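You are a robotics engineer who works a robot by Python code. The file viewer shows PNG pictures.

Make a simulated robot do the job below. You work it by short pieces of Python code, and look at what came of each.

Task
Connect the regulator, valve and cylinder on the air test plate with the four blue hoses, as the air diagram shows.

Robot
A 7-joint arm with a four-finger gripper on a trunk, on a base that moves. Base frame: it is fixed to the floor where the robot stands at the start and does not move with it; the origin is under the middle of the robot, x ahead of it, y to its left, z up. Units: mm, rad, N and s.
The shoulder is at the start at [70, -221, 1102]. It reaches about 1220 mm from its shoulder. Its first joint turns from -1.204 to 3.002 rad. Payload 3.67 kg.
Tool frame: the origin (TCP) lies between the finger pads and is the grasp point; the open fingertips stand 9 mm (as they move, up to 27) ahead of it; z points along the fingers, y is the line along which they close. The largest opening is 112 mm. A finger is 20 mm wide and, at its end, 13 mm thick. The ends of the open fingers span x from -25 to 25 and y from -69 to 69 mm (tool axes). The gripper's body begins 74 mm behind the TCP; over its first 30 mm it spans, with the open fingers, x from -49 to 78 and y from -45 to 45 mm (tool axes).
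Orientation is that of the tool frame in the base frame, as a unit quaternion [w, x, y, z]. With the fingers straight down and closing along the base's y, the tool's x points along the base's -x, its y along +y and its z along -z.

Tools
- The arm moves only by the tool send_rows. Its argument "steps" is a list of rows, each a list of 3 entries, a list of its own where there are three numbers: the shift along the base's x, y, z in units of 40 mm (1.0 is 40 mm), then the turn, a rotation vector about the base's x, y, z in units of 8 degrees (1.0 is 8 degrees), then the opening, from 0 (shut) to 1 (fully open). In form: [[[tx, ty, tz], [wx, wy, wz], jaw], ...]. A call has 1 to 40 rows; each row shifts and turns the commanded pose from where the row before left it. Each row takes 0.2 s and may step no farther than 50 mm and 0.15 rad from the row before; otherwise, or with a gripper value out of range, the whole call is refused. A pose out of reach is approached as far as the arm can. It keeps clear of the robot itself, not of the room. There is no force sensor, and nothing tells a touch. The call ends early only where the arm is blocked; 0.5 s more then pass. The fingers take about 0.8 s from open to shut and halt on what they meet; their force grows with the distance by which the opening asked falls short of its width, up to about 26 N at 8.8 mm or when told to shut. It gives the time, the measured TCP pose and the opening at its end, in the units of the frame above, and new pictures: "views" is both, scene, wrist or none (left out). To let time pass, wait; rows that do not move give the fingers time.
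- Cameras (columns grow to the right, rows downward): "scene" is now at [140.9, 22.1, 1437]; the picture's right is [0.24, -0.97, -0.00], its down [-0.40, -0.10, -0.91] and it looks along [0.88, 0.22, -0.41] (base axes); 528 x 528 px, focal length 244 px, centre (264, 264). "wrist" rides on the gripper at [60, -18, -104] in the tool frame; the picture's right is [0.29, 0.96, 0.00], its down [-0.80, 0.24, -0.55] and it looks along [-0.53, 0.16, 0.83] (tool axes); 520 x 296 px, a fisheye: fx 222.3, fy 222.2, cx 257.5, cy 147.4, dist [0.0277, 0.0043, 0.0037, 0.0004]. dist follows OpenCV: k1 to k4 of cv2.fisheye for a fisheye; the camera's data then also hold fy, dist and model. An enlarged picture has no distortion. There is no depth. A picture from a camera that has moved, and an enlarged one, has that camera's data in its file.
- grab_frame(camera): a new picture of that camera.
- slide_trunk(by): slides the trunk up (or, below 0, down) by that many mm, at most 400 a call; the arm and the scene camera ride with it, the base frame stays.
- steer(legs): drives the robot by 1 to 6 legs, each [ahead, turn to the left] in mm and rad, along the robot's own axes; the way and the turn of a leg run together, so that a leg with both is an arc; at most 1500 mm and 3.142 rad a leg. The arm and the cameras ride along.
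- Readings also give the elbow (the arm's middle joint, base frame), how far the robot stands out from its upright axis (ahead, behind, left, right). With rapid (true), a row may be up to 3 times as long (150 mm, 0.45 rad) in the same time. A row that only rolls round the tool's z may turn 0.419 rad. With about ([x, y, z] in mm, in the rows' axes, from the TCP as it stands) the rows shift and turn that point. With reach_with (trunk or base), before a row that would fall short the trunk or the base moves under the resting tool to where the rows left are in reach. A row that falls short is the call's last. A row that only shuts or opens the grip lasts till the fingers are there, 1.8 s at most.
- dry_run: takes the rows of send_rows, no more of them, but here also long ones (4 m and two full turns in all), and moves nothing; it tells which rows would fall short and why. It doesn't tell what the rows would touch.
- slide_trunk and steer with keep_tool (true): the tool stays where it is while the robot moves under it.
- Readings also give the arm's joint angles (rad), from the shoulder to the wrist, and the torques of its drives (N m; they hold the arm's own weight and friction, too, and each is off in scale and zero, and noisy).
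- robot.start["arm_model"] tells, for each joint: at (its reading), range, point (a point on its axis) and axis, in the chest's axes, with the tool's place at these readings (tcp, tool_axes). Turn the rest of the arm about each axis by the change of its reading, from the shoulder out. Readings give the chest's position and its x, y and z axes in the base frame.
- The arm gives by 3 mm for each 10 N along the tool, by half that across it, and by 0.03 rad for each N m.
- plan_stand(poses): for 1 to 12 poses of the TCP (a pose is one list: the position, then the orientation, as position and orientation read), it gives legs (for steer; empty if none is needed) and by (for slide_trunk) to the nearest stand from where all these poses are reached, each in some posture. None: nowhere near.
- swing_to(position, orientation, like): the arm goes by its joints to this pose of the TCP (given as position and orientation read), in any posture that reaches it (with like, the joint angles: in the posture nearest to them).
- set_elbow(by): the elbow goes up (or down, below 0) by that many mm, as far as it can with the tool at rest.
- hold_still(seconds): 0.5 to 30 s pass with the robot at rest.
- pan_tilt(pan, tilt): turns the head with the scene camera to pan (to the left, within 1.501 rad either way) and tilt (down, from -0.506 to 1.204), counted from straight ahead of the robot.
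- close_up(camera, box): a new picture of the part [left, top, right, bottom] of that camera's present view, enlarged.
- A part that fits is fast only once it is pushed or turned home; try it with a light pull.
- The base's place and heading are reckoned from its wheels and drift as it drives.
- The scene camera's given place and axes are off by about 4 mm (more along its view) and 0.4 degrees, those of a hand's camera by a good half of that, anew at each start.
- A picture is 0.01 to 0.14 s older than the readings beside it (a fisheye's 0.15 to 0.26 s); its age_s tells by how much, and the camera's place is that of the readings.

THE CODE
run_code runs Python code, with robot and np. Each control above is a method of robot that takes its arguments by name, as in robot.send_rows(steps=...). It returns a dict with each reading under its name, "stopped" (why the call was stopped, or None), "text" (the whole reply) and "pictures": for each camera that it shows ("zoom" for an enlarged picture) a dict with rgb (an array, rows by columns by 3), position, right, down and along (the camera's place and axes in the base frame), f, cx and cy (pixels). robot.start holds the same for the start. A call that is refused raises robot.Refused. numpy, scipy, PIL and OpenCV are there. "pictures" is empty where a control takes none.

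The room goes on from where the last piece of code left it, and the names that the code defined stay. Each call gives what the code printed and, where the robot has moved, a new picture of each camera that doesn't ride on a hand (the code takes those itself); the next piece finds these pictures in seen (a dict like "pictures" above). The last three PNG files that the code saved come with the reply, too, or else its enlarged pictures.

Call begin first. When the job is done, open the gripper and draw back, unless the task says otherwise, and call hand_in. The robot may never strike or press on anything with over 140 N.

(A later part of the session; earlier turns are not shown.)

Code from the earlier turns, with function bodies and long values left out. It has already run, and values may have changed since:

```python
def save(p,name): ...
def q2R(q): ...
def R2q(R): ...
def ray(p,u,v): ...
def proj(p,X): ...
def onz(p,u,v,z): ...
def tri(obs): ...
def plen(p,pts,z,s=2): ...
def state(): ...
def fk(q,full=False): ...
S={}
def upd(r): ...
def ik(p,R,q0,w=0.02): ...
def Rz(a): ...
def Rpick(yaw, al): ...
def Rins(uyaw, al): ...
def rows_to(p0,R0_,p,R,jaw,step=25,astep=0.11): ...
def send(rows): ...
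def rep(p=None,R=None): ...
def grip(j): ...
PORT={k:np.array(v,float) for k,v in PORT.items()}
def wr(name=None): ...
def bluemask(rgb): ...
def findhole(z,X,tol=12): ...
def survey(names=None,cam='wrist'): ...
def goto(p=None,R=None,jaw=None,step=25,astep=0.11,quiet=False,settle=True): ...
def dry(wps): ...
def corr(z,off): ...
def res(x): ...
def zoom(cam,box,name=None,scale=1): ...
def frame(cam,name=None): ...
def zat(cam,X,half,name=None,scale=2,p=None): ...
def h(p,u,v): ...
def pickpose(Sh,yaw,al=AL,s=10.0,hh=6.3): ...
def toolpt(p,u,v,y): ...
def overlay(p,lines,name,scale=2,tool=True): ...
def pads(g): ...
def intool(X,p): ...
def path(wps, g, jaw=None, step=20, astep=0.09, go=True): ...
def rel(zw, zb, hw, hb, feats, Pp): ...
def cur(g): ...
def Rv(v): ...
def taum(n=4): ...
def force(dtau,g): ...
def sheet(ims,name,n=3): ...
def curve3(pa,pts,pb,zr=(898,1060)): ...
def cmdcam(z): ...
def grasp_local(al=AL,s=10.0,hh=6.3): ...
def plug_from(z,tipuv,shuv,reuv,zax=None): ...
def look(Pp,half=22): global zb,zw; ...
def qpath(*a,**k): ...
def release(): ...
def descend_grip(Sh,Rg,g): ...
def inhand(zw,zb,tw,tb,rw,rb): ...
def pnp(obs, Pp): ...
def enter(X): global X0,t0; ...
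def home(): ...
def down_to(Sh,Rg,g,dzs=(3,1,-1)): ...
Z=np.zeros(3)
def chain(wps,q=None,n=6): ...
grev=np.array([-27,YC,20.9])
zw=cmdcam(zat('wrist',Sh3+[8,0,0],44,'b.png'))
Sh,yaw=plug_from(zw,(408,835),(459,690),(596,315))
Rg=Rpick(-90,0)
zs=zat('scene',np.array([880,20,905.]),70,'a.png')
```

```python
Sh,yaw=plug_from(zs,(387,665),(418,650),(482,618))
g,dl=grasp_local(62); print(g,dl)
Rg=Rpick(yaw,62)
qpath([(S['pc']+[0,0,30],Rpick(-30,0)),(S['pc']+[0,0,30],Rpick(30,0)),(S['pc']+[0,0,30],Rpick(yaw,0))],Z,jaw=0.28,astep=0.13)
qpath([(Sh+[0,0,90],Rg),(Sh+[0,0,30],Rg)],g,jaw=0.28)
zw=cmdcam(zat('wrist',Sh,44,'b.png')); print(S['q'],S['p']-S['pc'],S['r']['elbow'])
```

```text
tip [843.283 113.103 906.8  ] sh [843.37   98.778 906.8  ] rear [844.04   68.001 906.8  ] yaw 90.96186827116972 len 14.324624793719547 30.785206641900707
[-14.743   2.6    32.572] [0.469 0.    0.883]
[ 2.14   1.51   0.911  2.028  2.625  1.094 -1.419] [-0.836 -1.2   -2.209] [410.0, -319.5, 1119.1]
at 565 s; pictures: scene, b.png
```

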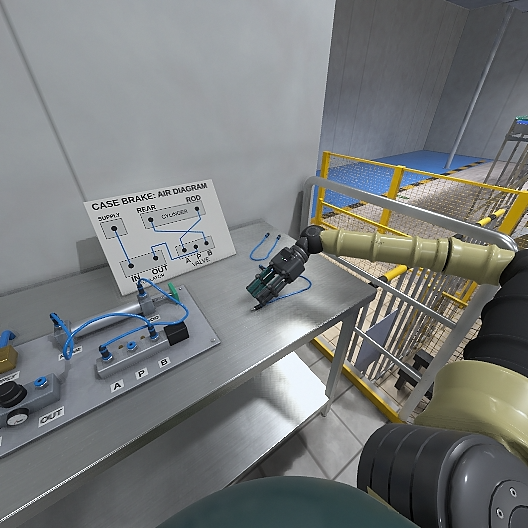

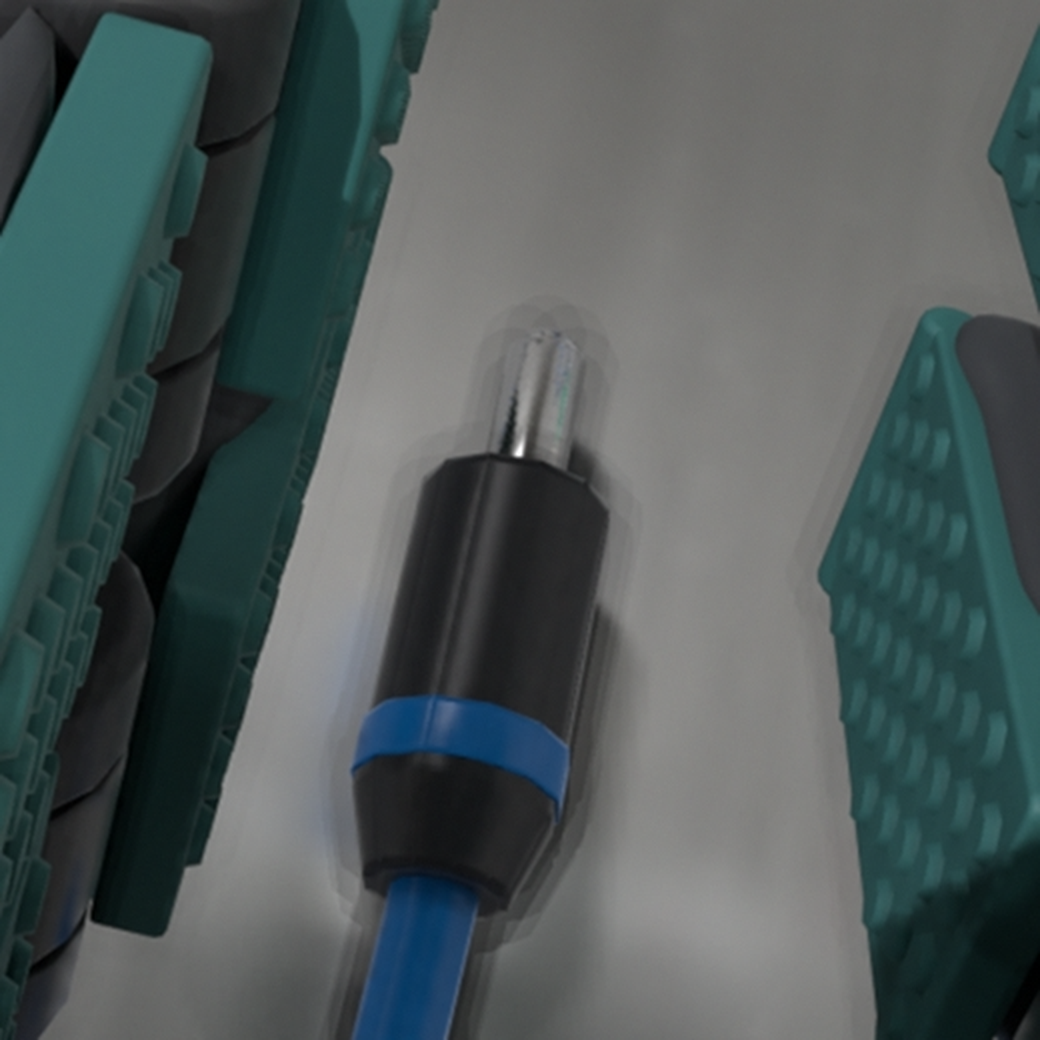

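```python
Sh,yaw=plug_from(zw,(552,335),(516,500),(436,898))
Rg=Rpick(yaw,62)
descend_grip(Sh,Rg,g)
qpath([(Sh+[0,0,40],Rg)],g,step=8)
zw=zoom('wrist',[205,80,293,168],'b.png',2); zb=zat('scene',cur(g),22,'c.png'); print(S['gap'])
```

```text
tip [842.521 115.44  906.8  ] sh [842.585 101.075 906.8  ] rear [843.161  70.582 906.8  ] yaw 90.81654800798572 len 14.365240758985465 30.498366776117333
2 F [ 0.284 -0.068  0.107] [-0.496 -2.402 -1.609]
0 F [1.248 0.157 4.627] [ 0.004 -2.302  0.091]
gap 13.8
13.8
at 572 s; pictures: scene, b.png, c.png
```

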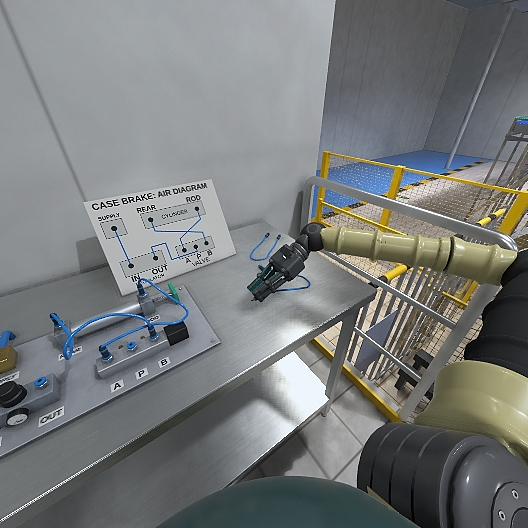

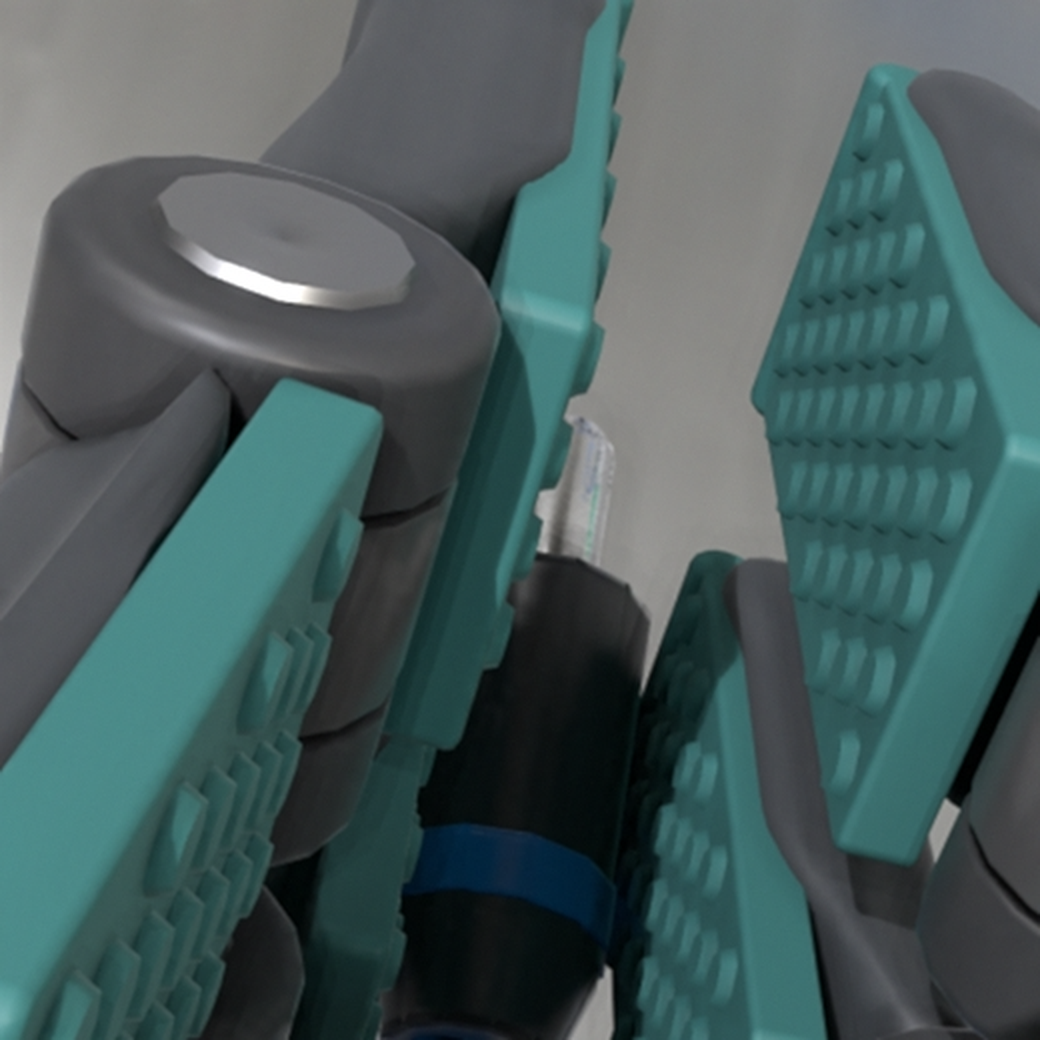

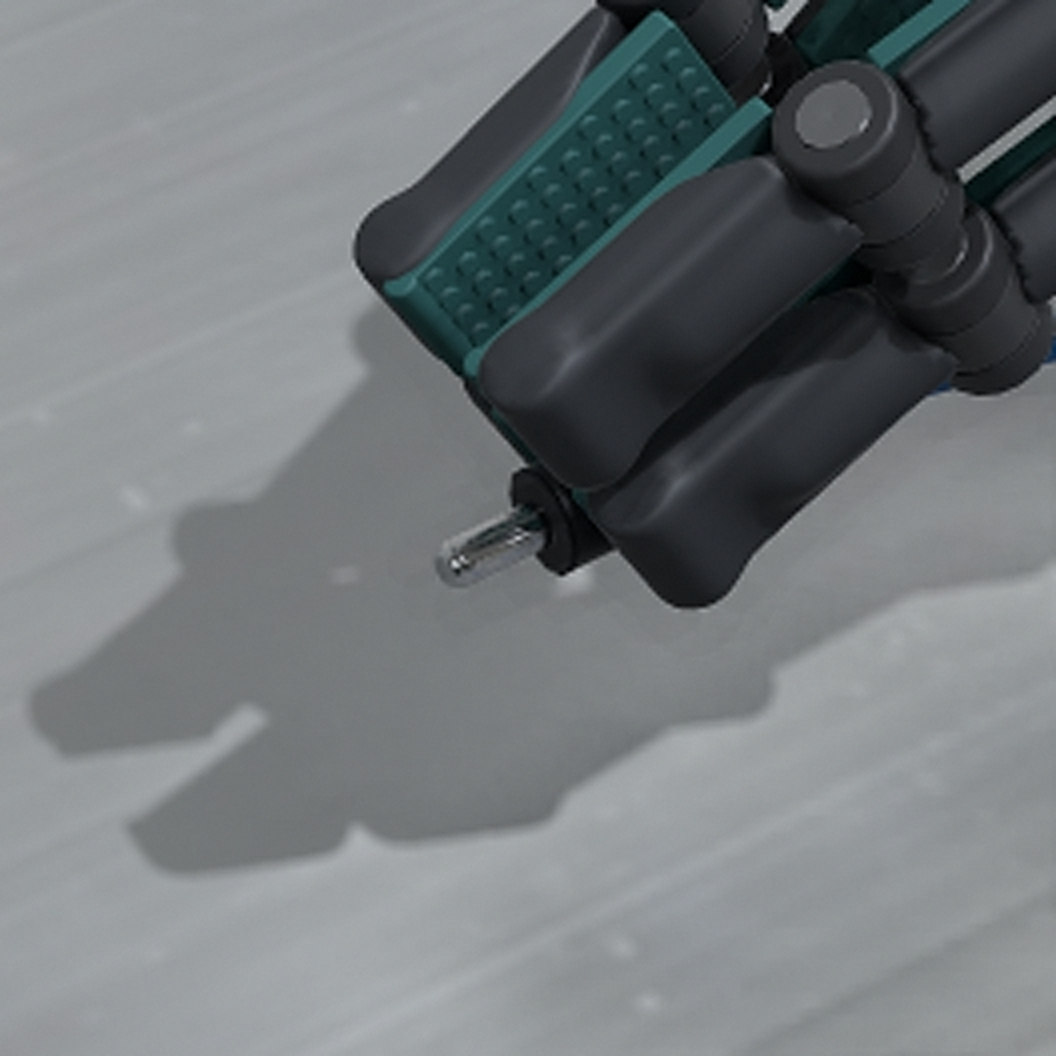

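```python
gt=g+12*dl
qpath([([860,80,1050],Rpick(90,30)),([900,40,1200],Rins(90,61.5)),([880,60,1280],Rins(120,61.5)),([780,150,1290],Rins(180,61.5))],gt,step=20)
robot.pan_tilt(pan=-0.3,tilt=0.6)
robot.hold_still(seconds=1.5)
zs=zat('scene',np.array([810,160,1150.]),130,'a.png',2); print(S['q'],S['gap'])
```

```text
[ 2.716  1.127  1.344  2.217  2.005  1.695 -2.061] 13.8
at 582 s; pictures: scene, a.png
```

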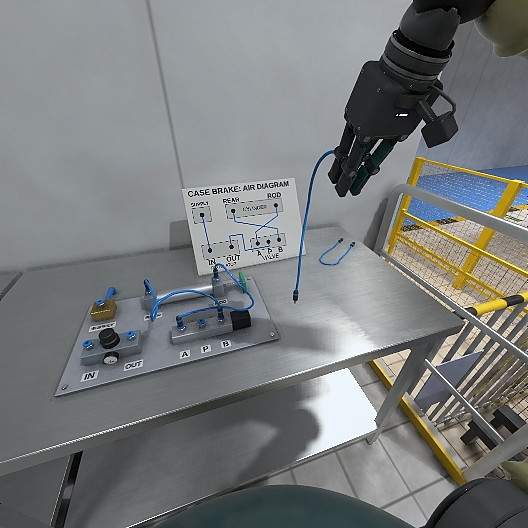

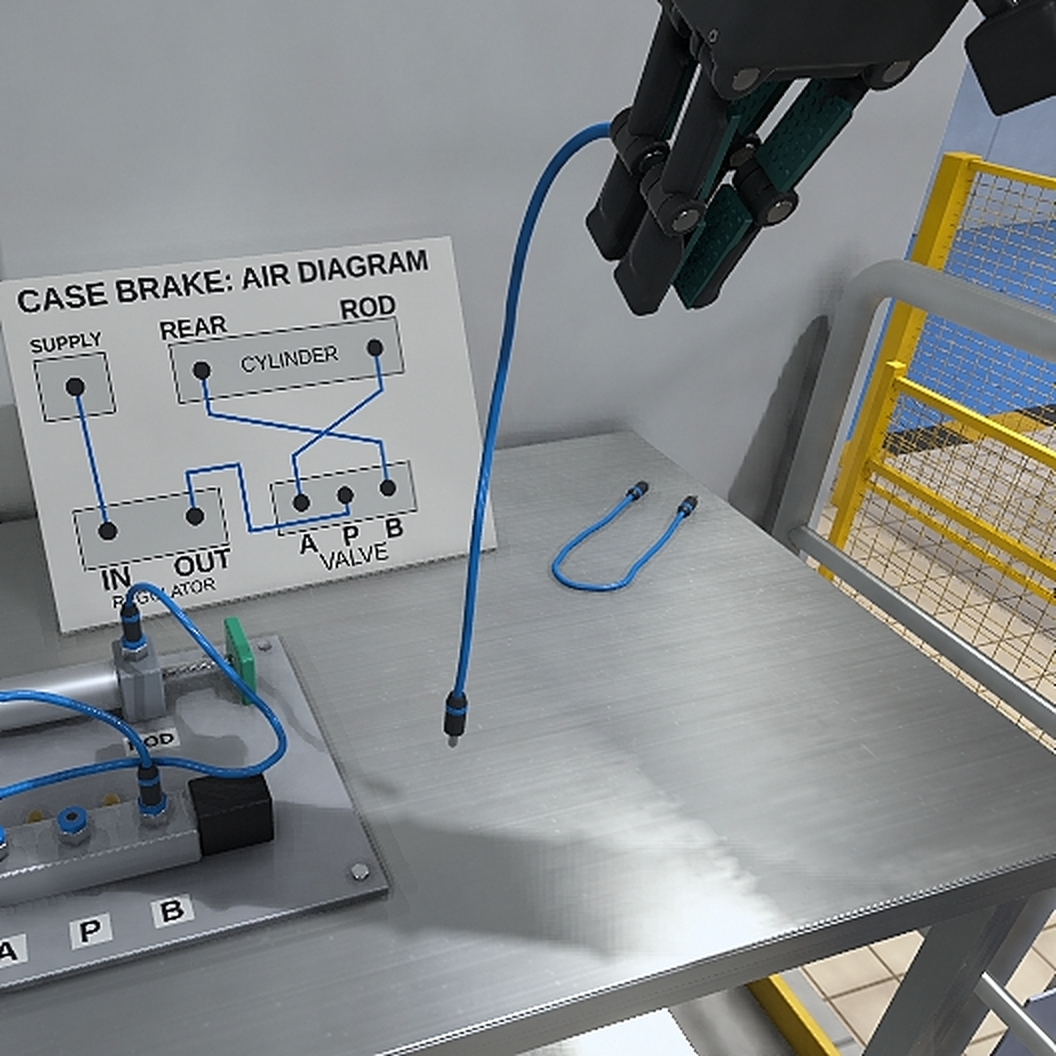

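```python
for zz in (940,960,980,1000): print(zz,onz(zs,453/2,743/2,zz))
Ri=Rins(180,61.5)
qpath([([720,300,1290],Ri),([715,660,1290],Ri)],gt,step=15)
robot.pan_tilt(pan=0,tilt=0.75)
robot.hold_still(seconds=2)
ps=frame('scene','a.png'); pw=frame('wrist','b.png'); print(S['q'],S['gap'])
```

```text
940 [871.429 161.046 940.   ]
960 [852.166 170.749 960.   ]
980 [832.902 180.452 980.   ]
1000 [ 813.639  190.156 1000.   ]
[ 2.681  0.108  1.525  1.85   2.166  1.435 -1.459] 13.8
at 594 s; pictures: scene, a.png, b.png
```

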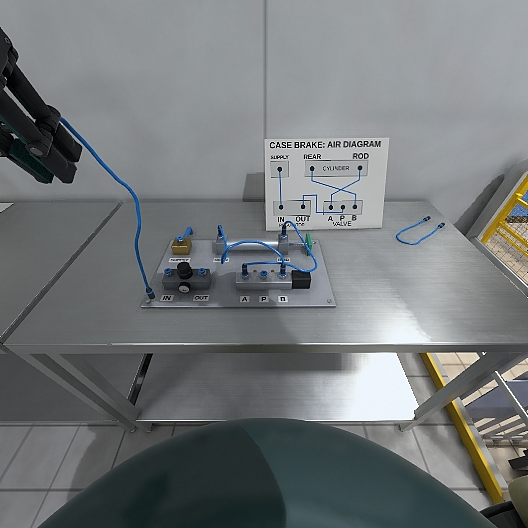

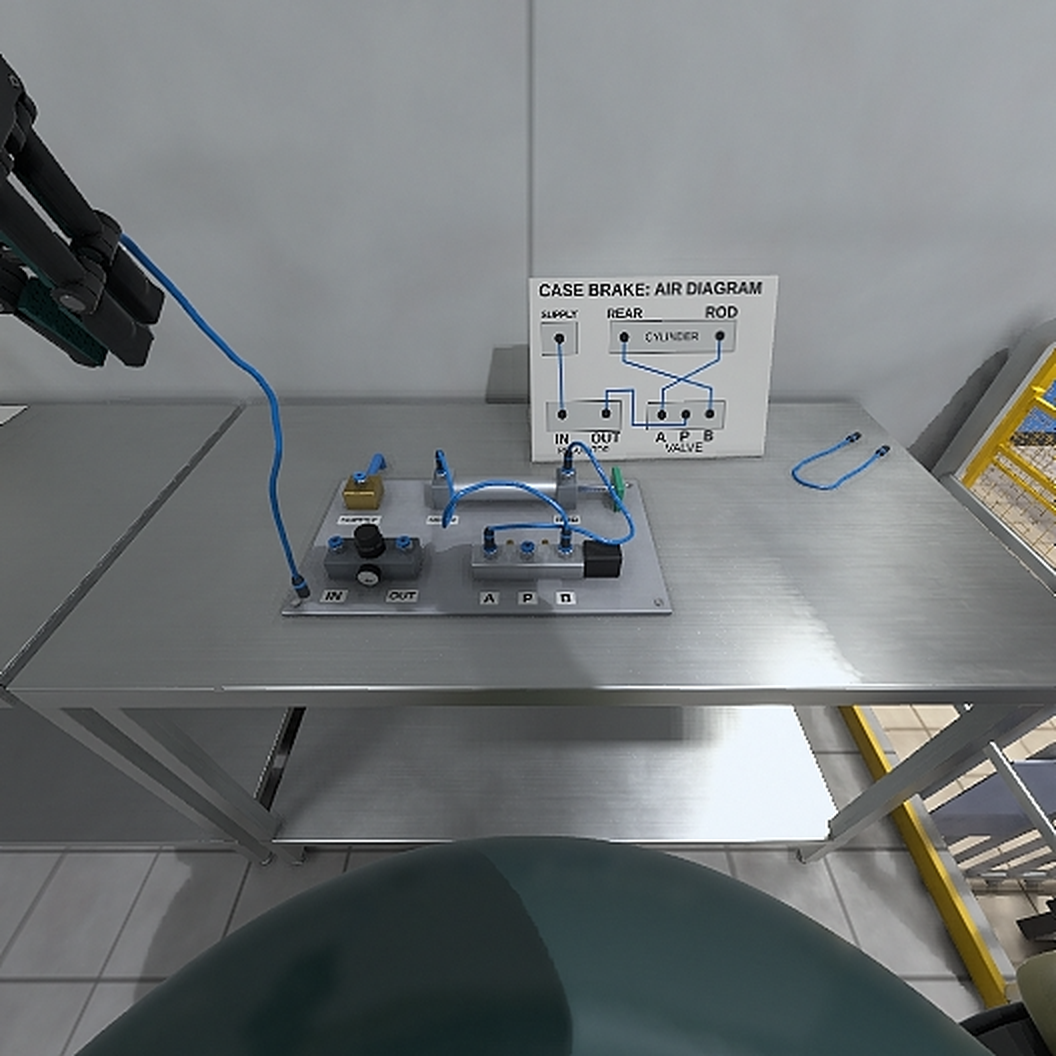

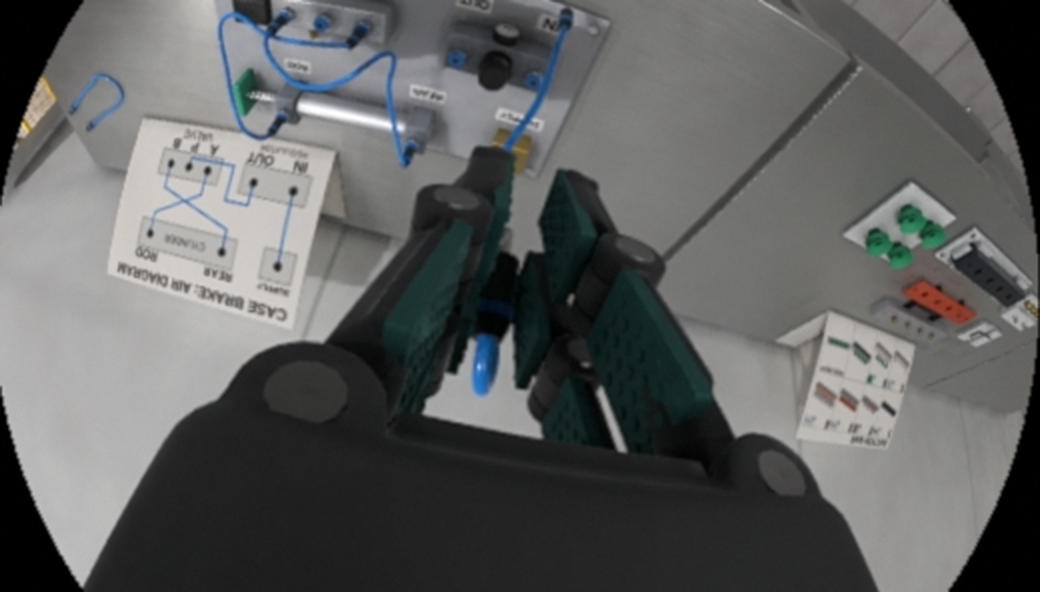

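```python
print(tri([h(ps,301,587),h(pw,566,18)]))
print(tri([h(ps,275,425),h(pw,537,108)]))
```

```text
(array([774.146, 683.842, 977.114]), [0.27, 0.27])
(array([ 757.198,  652.342, 1182.916]), [23.0, 23.0])
at 594 s; pictures: none, as the robot has not moved
```

```python
qpath([([670,670,1290],Ri)],gt,step=8); robot.hold_still(seconds=2)
qpath([([670,670,1246],Ri),([674,640,1215],Ri),([685,590,1160],Ri)],gt,step=8)
zs=zoom('scene',[60,180,300,420],'a.png',2); pw=frame('wrist','b.png')
```

```text
at 604 s; pictures: scene, a.png, b.png
```

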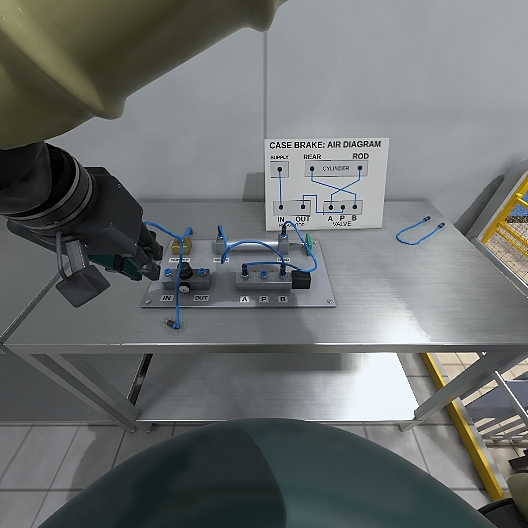

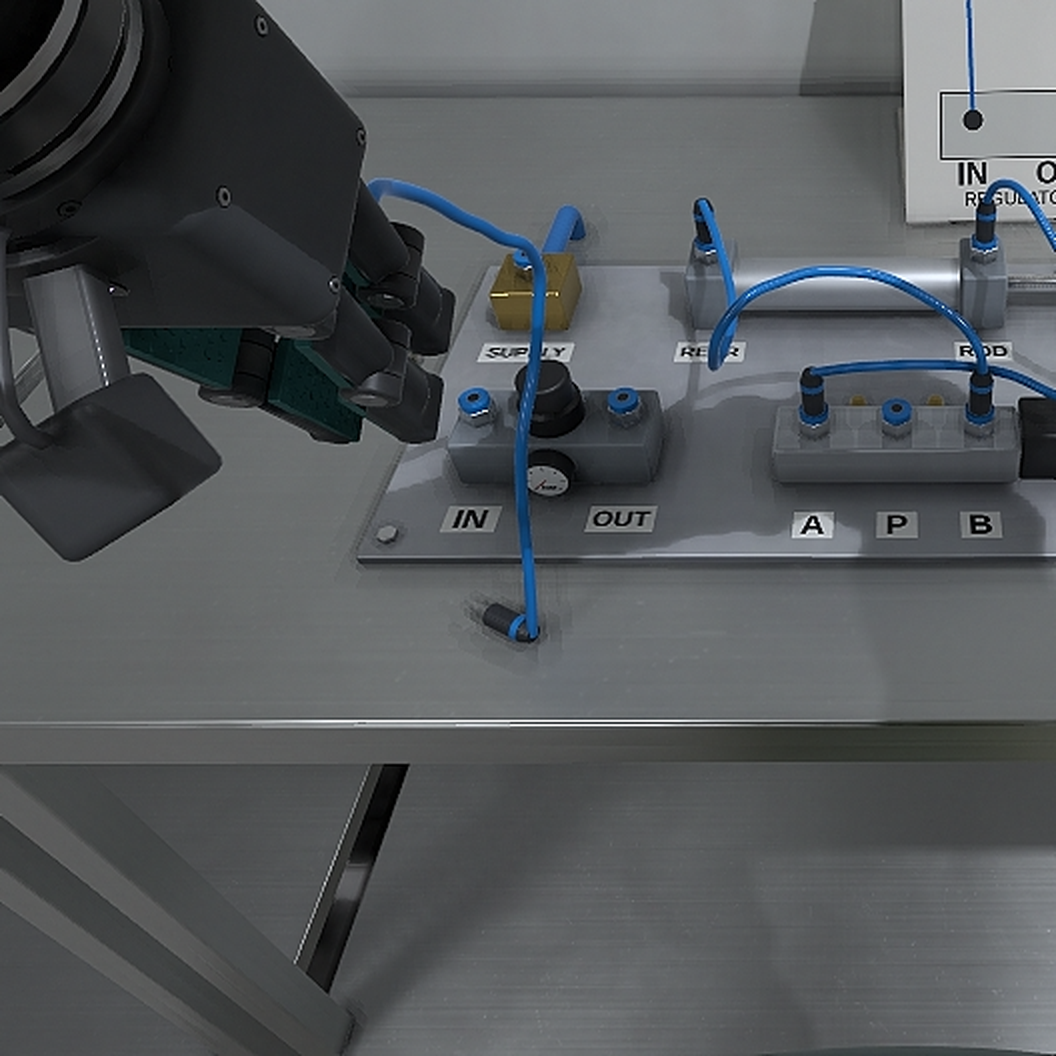

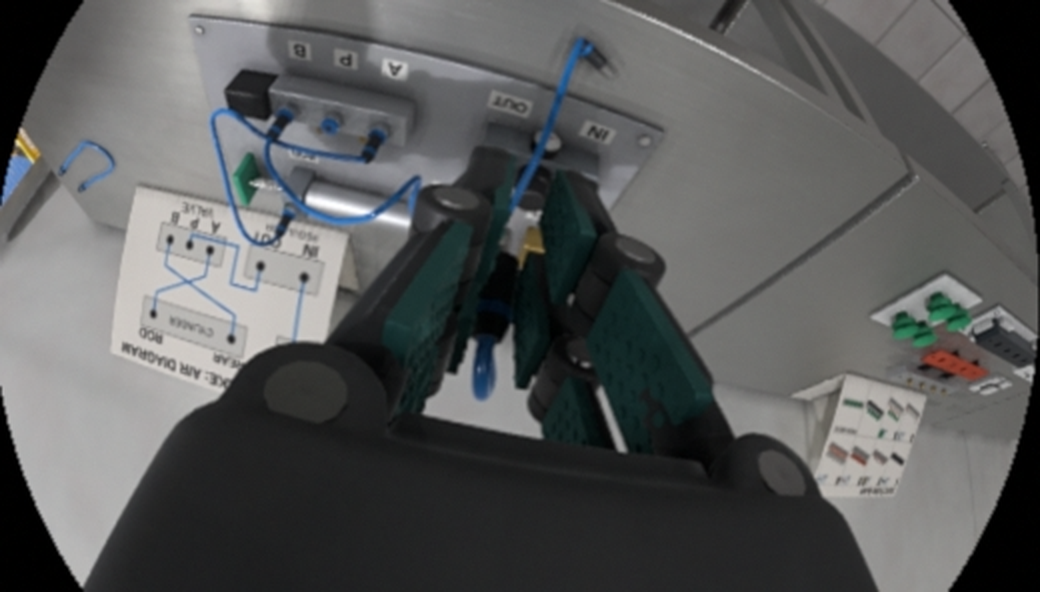

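```python
Pp=PORT['P'].copy()
qpath([([720,500,1110],Ri),([770,430,1060],Ri),([800,422,1010],Ri)],gt,step=8)
zs=zoom('scene',[120,170,340,390],'a.png',2); pw=frame('wrist','b.png')
```

```text
at 611 s; pictures: scene, a.png, b.png
```

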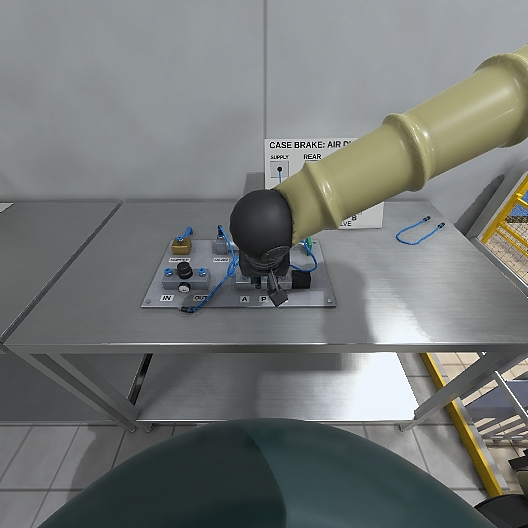

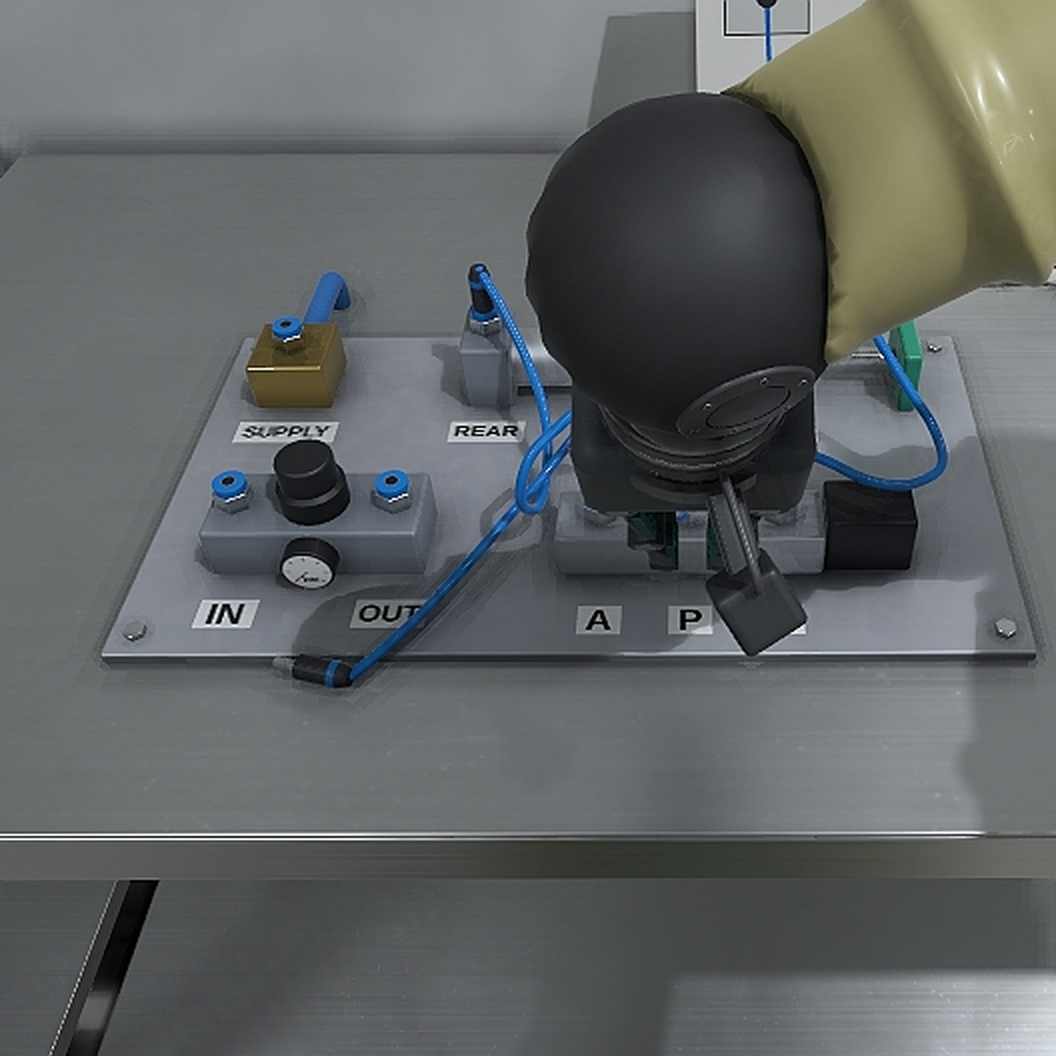

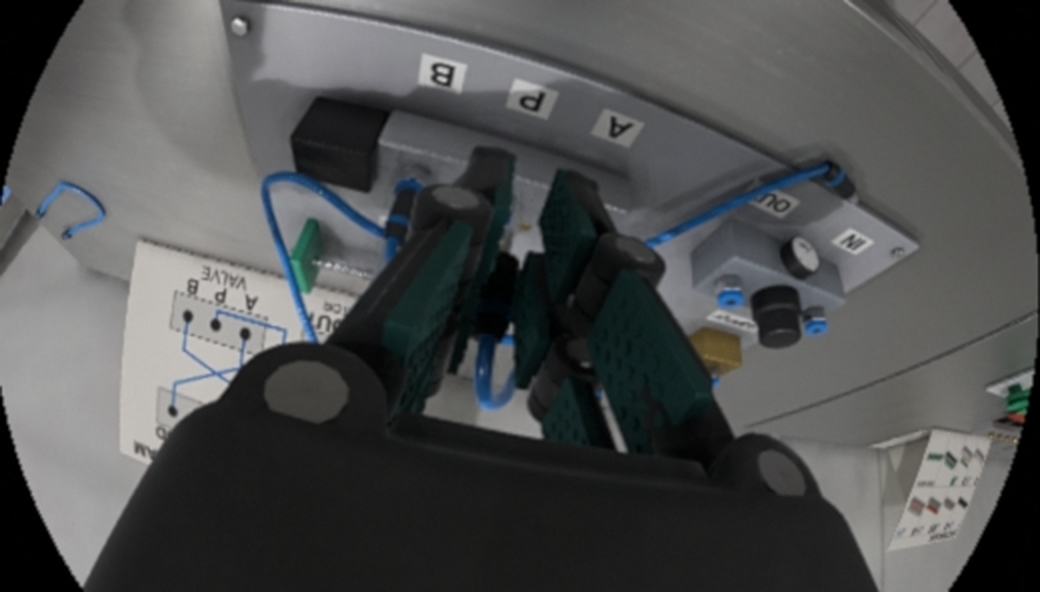

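```python
qpath([(Pp+[-45,0,25],Ri),(Pp+[-32,0,10],Ri),(Pp+[-14,0,10],Ri)],gt,step=6)
look(Pp); zs=zoom('scene',[150,190,320,360],'a.png',2); print(S['p']-S['pc'],S['gap'],S['q'])
```

```text
[-2.947 -2.002 -1.191] 13.8 [ 2.321  0.463  1.075  2.386  1.442  1.148 -1.25 ]
at 615 s; pictures: scene, b.png, c.png, a.png
```

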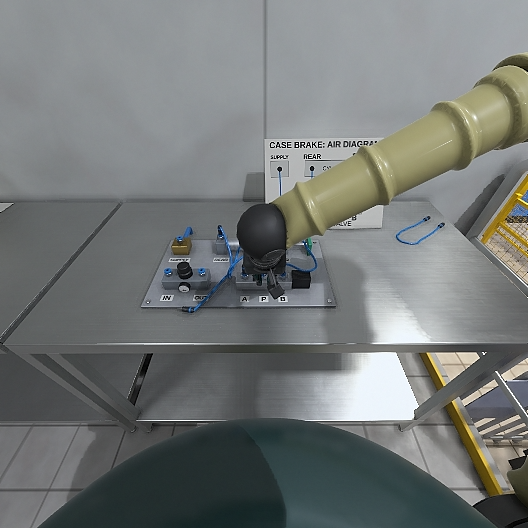

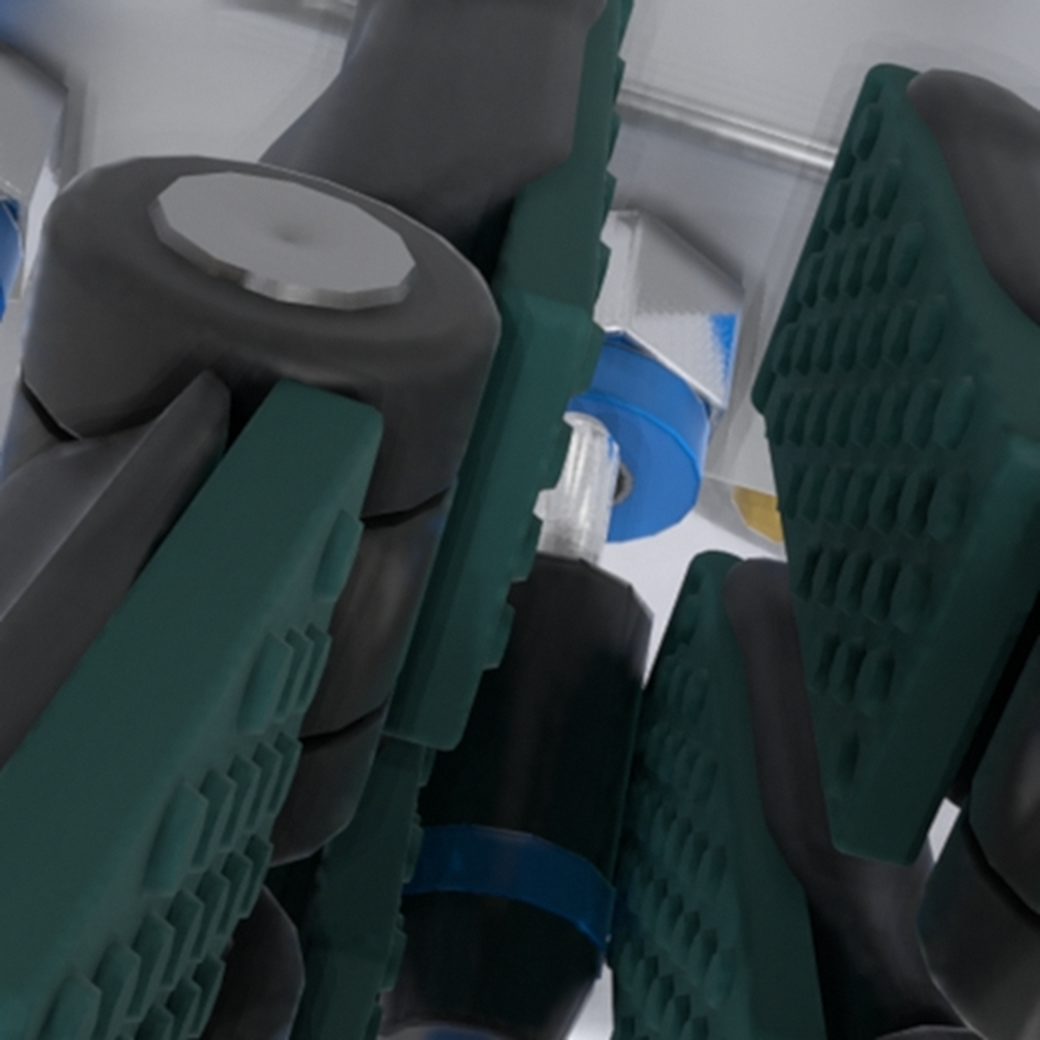

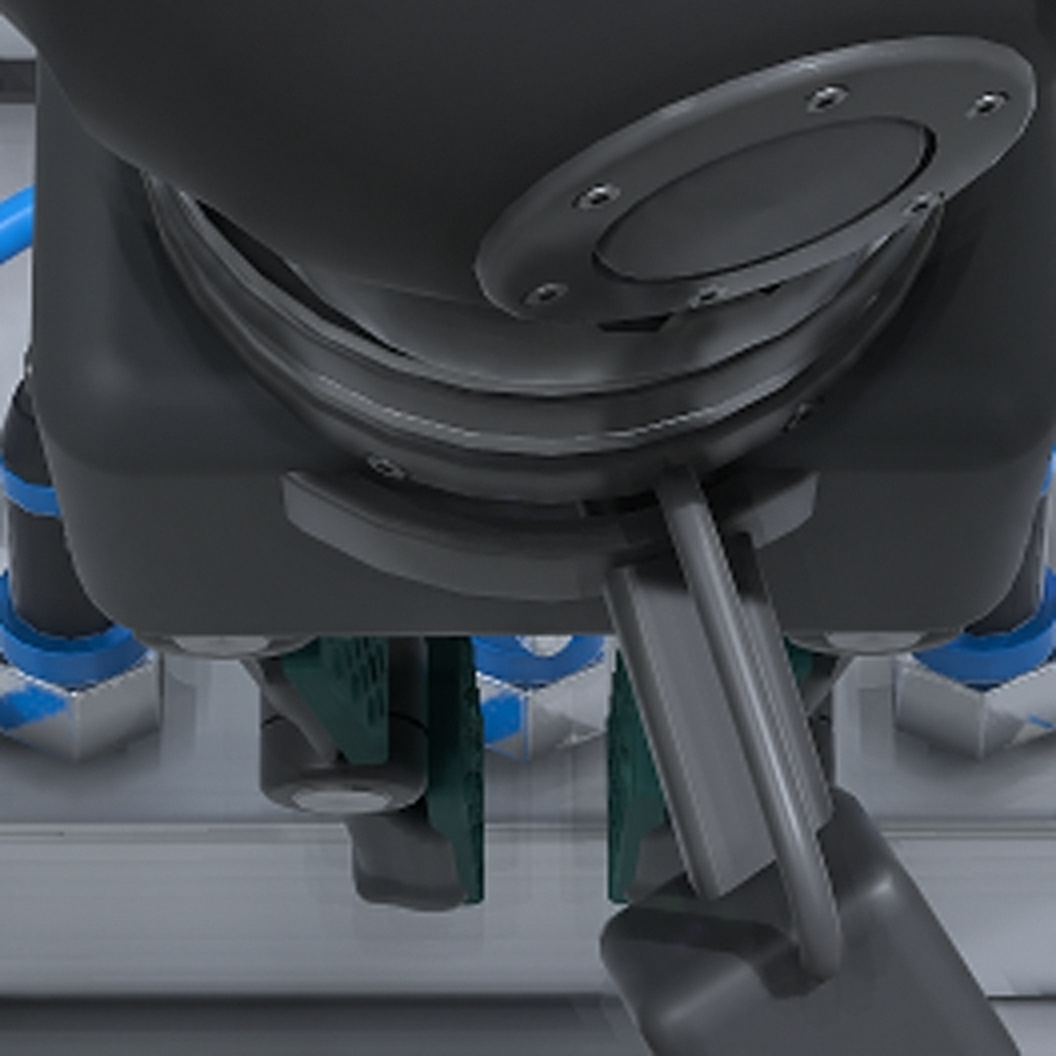

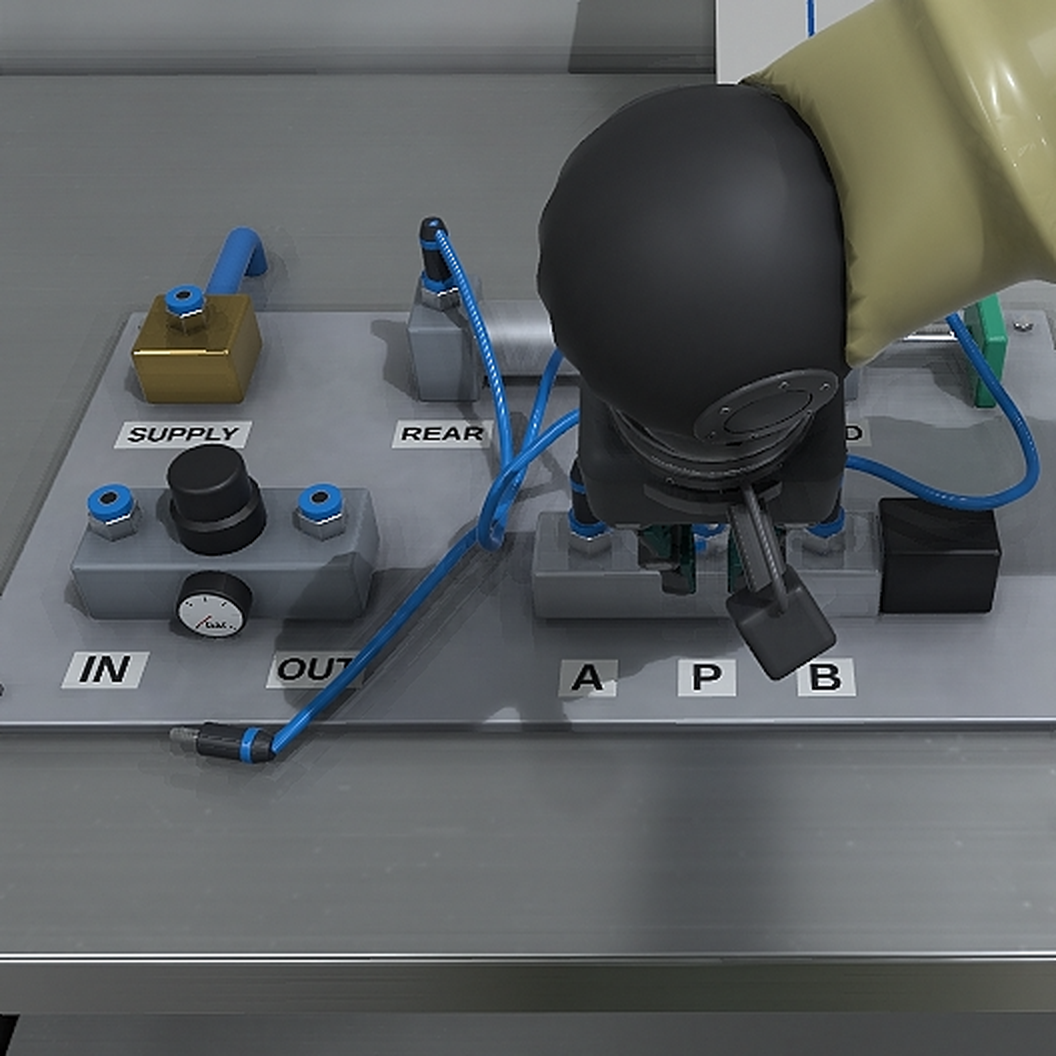

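```python
zc=cmdcam(zw)
Hc=onz(zc,594/2,468/2,Pp[2]-(S['p']-S['pc'])[2]); print('hole (cmd frame)',Hc,'tip',cur(gt),'proj gt',2*np.array(proj(zc,cur(gt))))
qpath([(np.r_[Hc[:2],Hc[2]+9],Ri)],gt,step=3)
look(Pp); print(S['p']-S['pc'])
```

```text
hole (cmd frame) [867.161 425.569 954.692] tip [852.85  421.802 963.501] proj gt [573.532 439.677]
[-4.358 -1.069 -0.381]
at 616 s; pictures: scene, b.png, c.png
```

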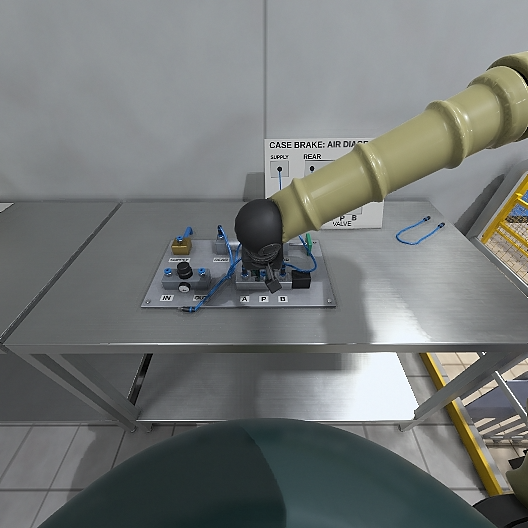

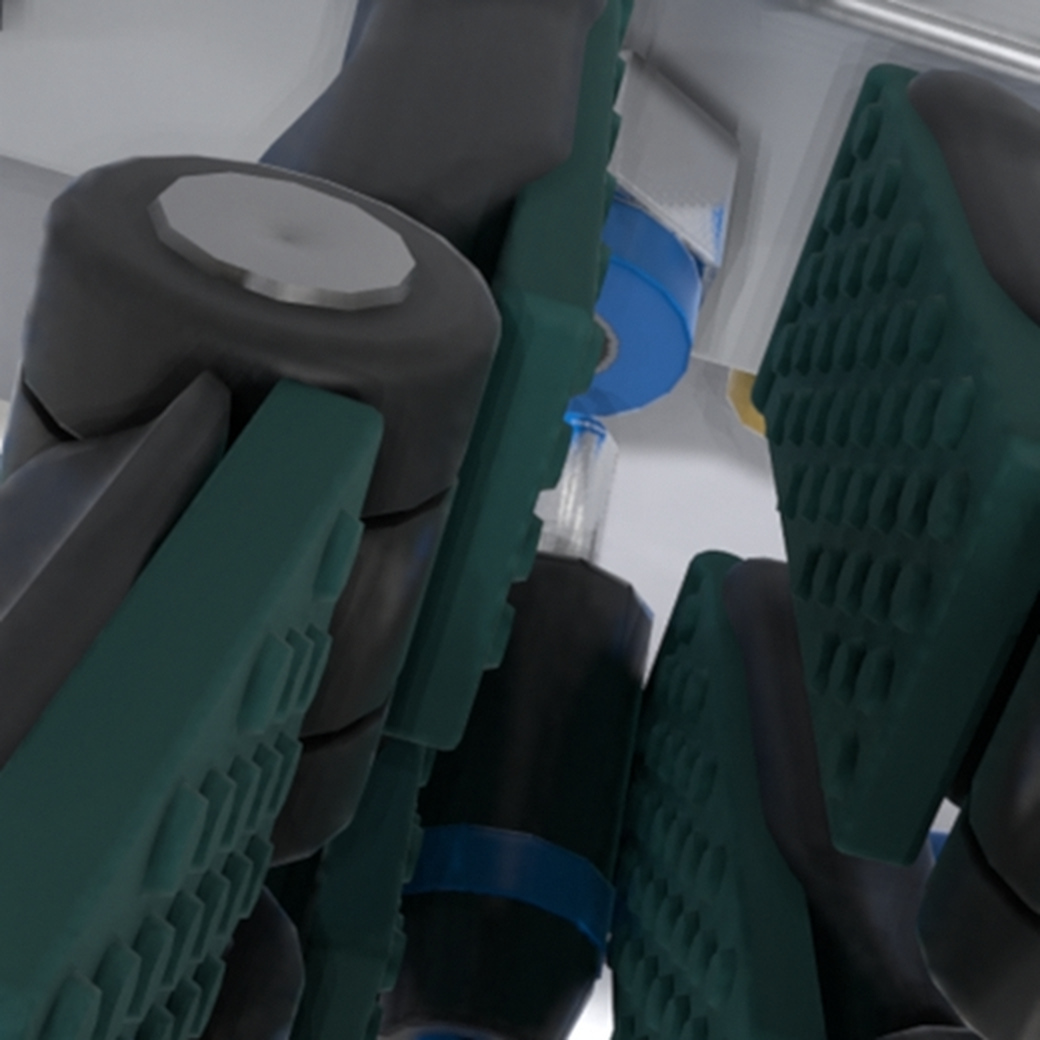

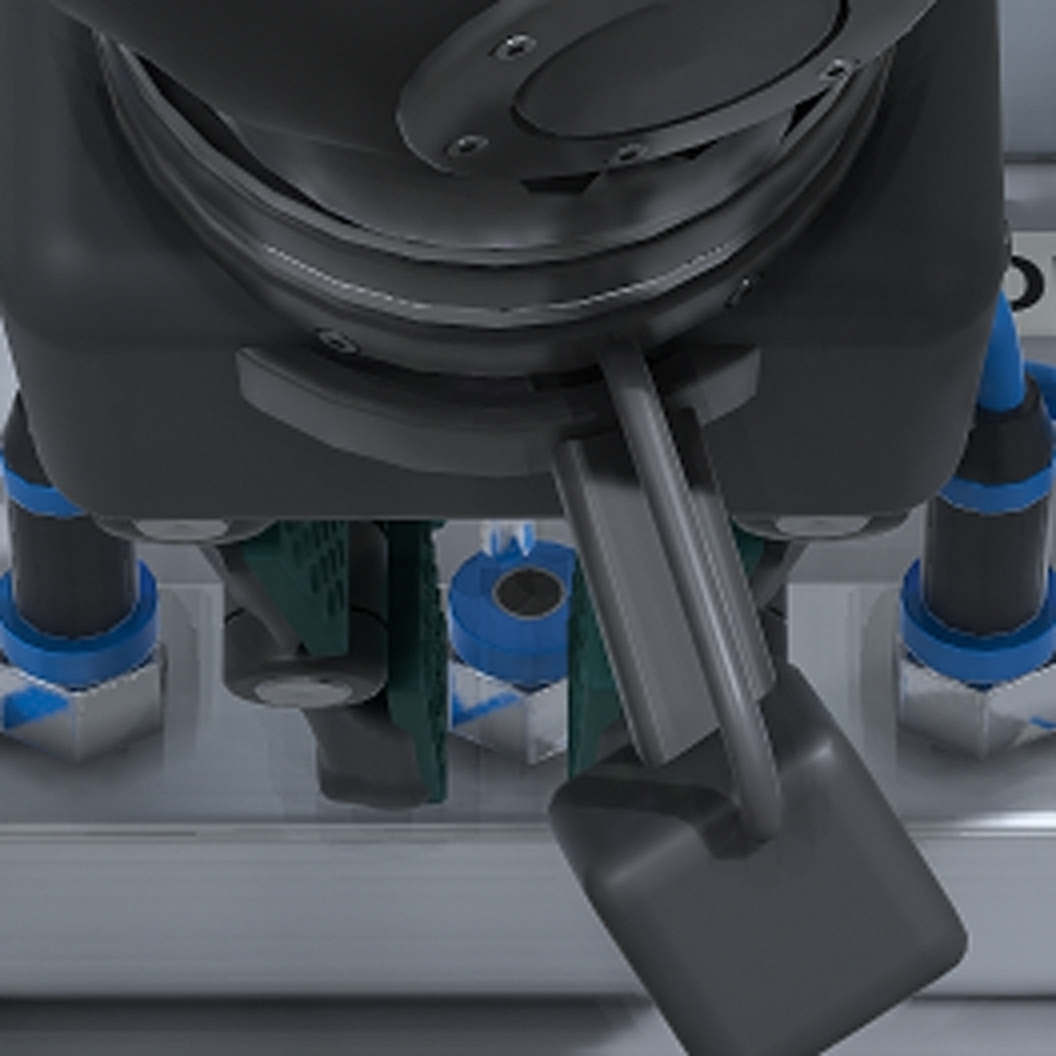

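```python
qpath([(cur(gt)+[-0.5,-2.2,-3],Ri)],gt,step=2)
look(Pp); print(S['p']-S['pc'],cur(gt))
```

```text
[-1.058 -0.269 -0.681] [866.661 423.369 960.692]
at 617 s; pictures: scene, b.png, c.png
```

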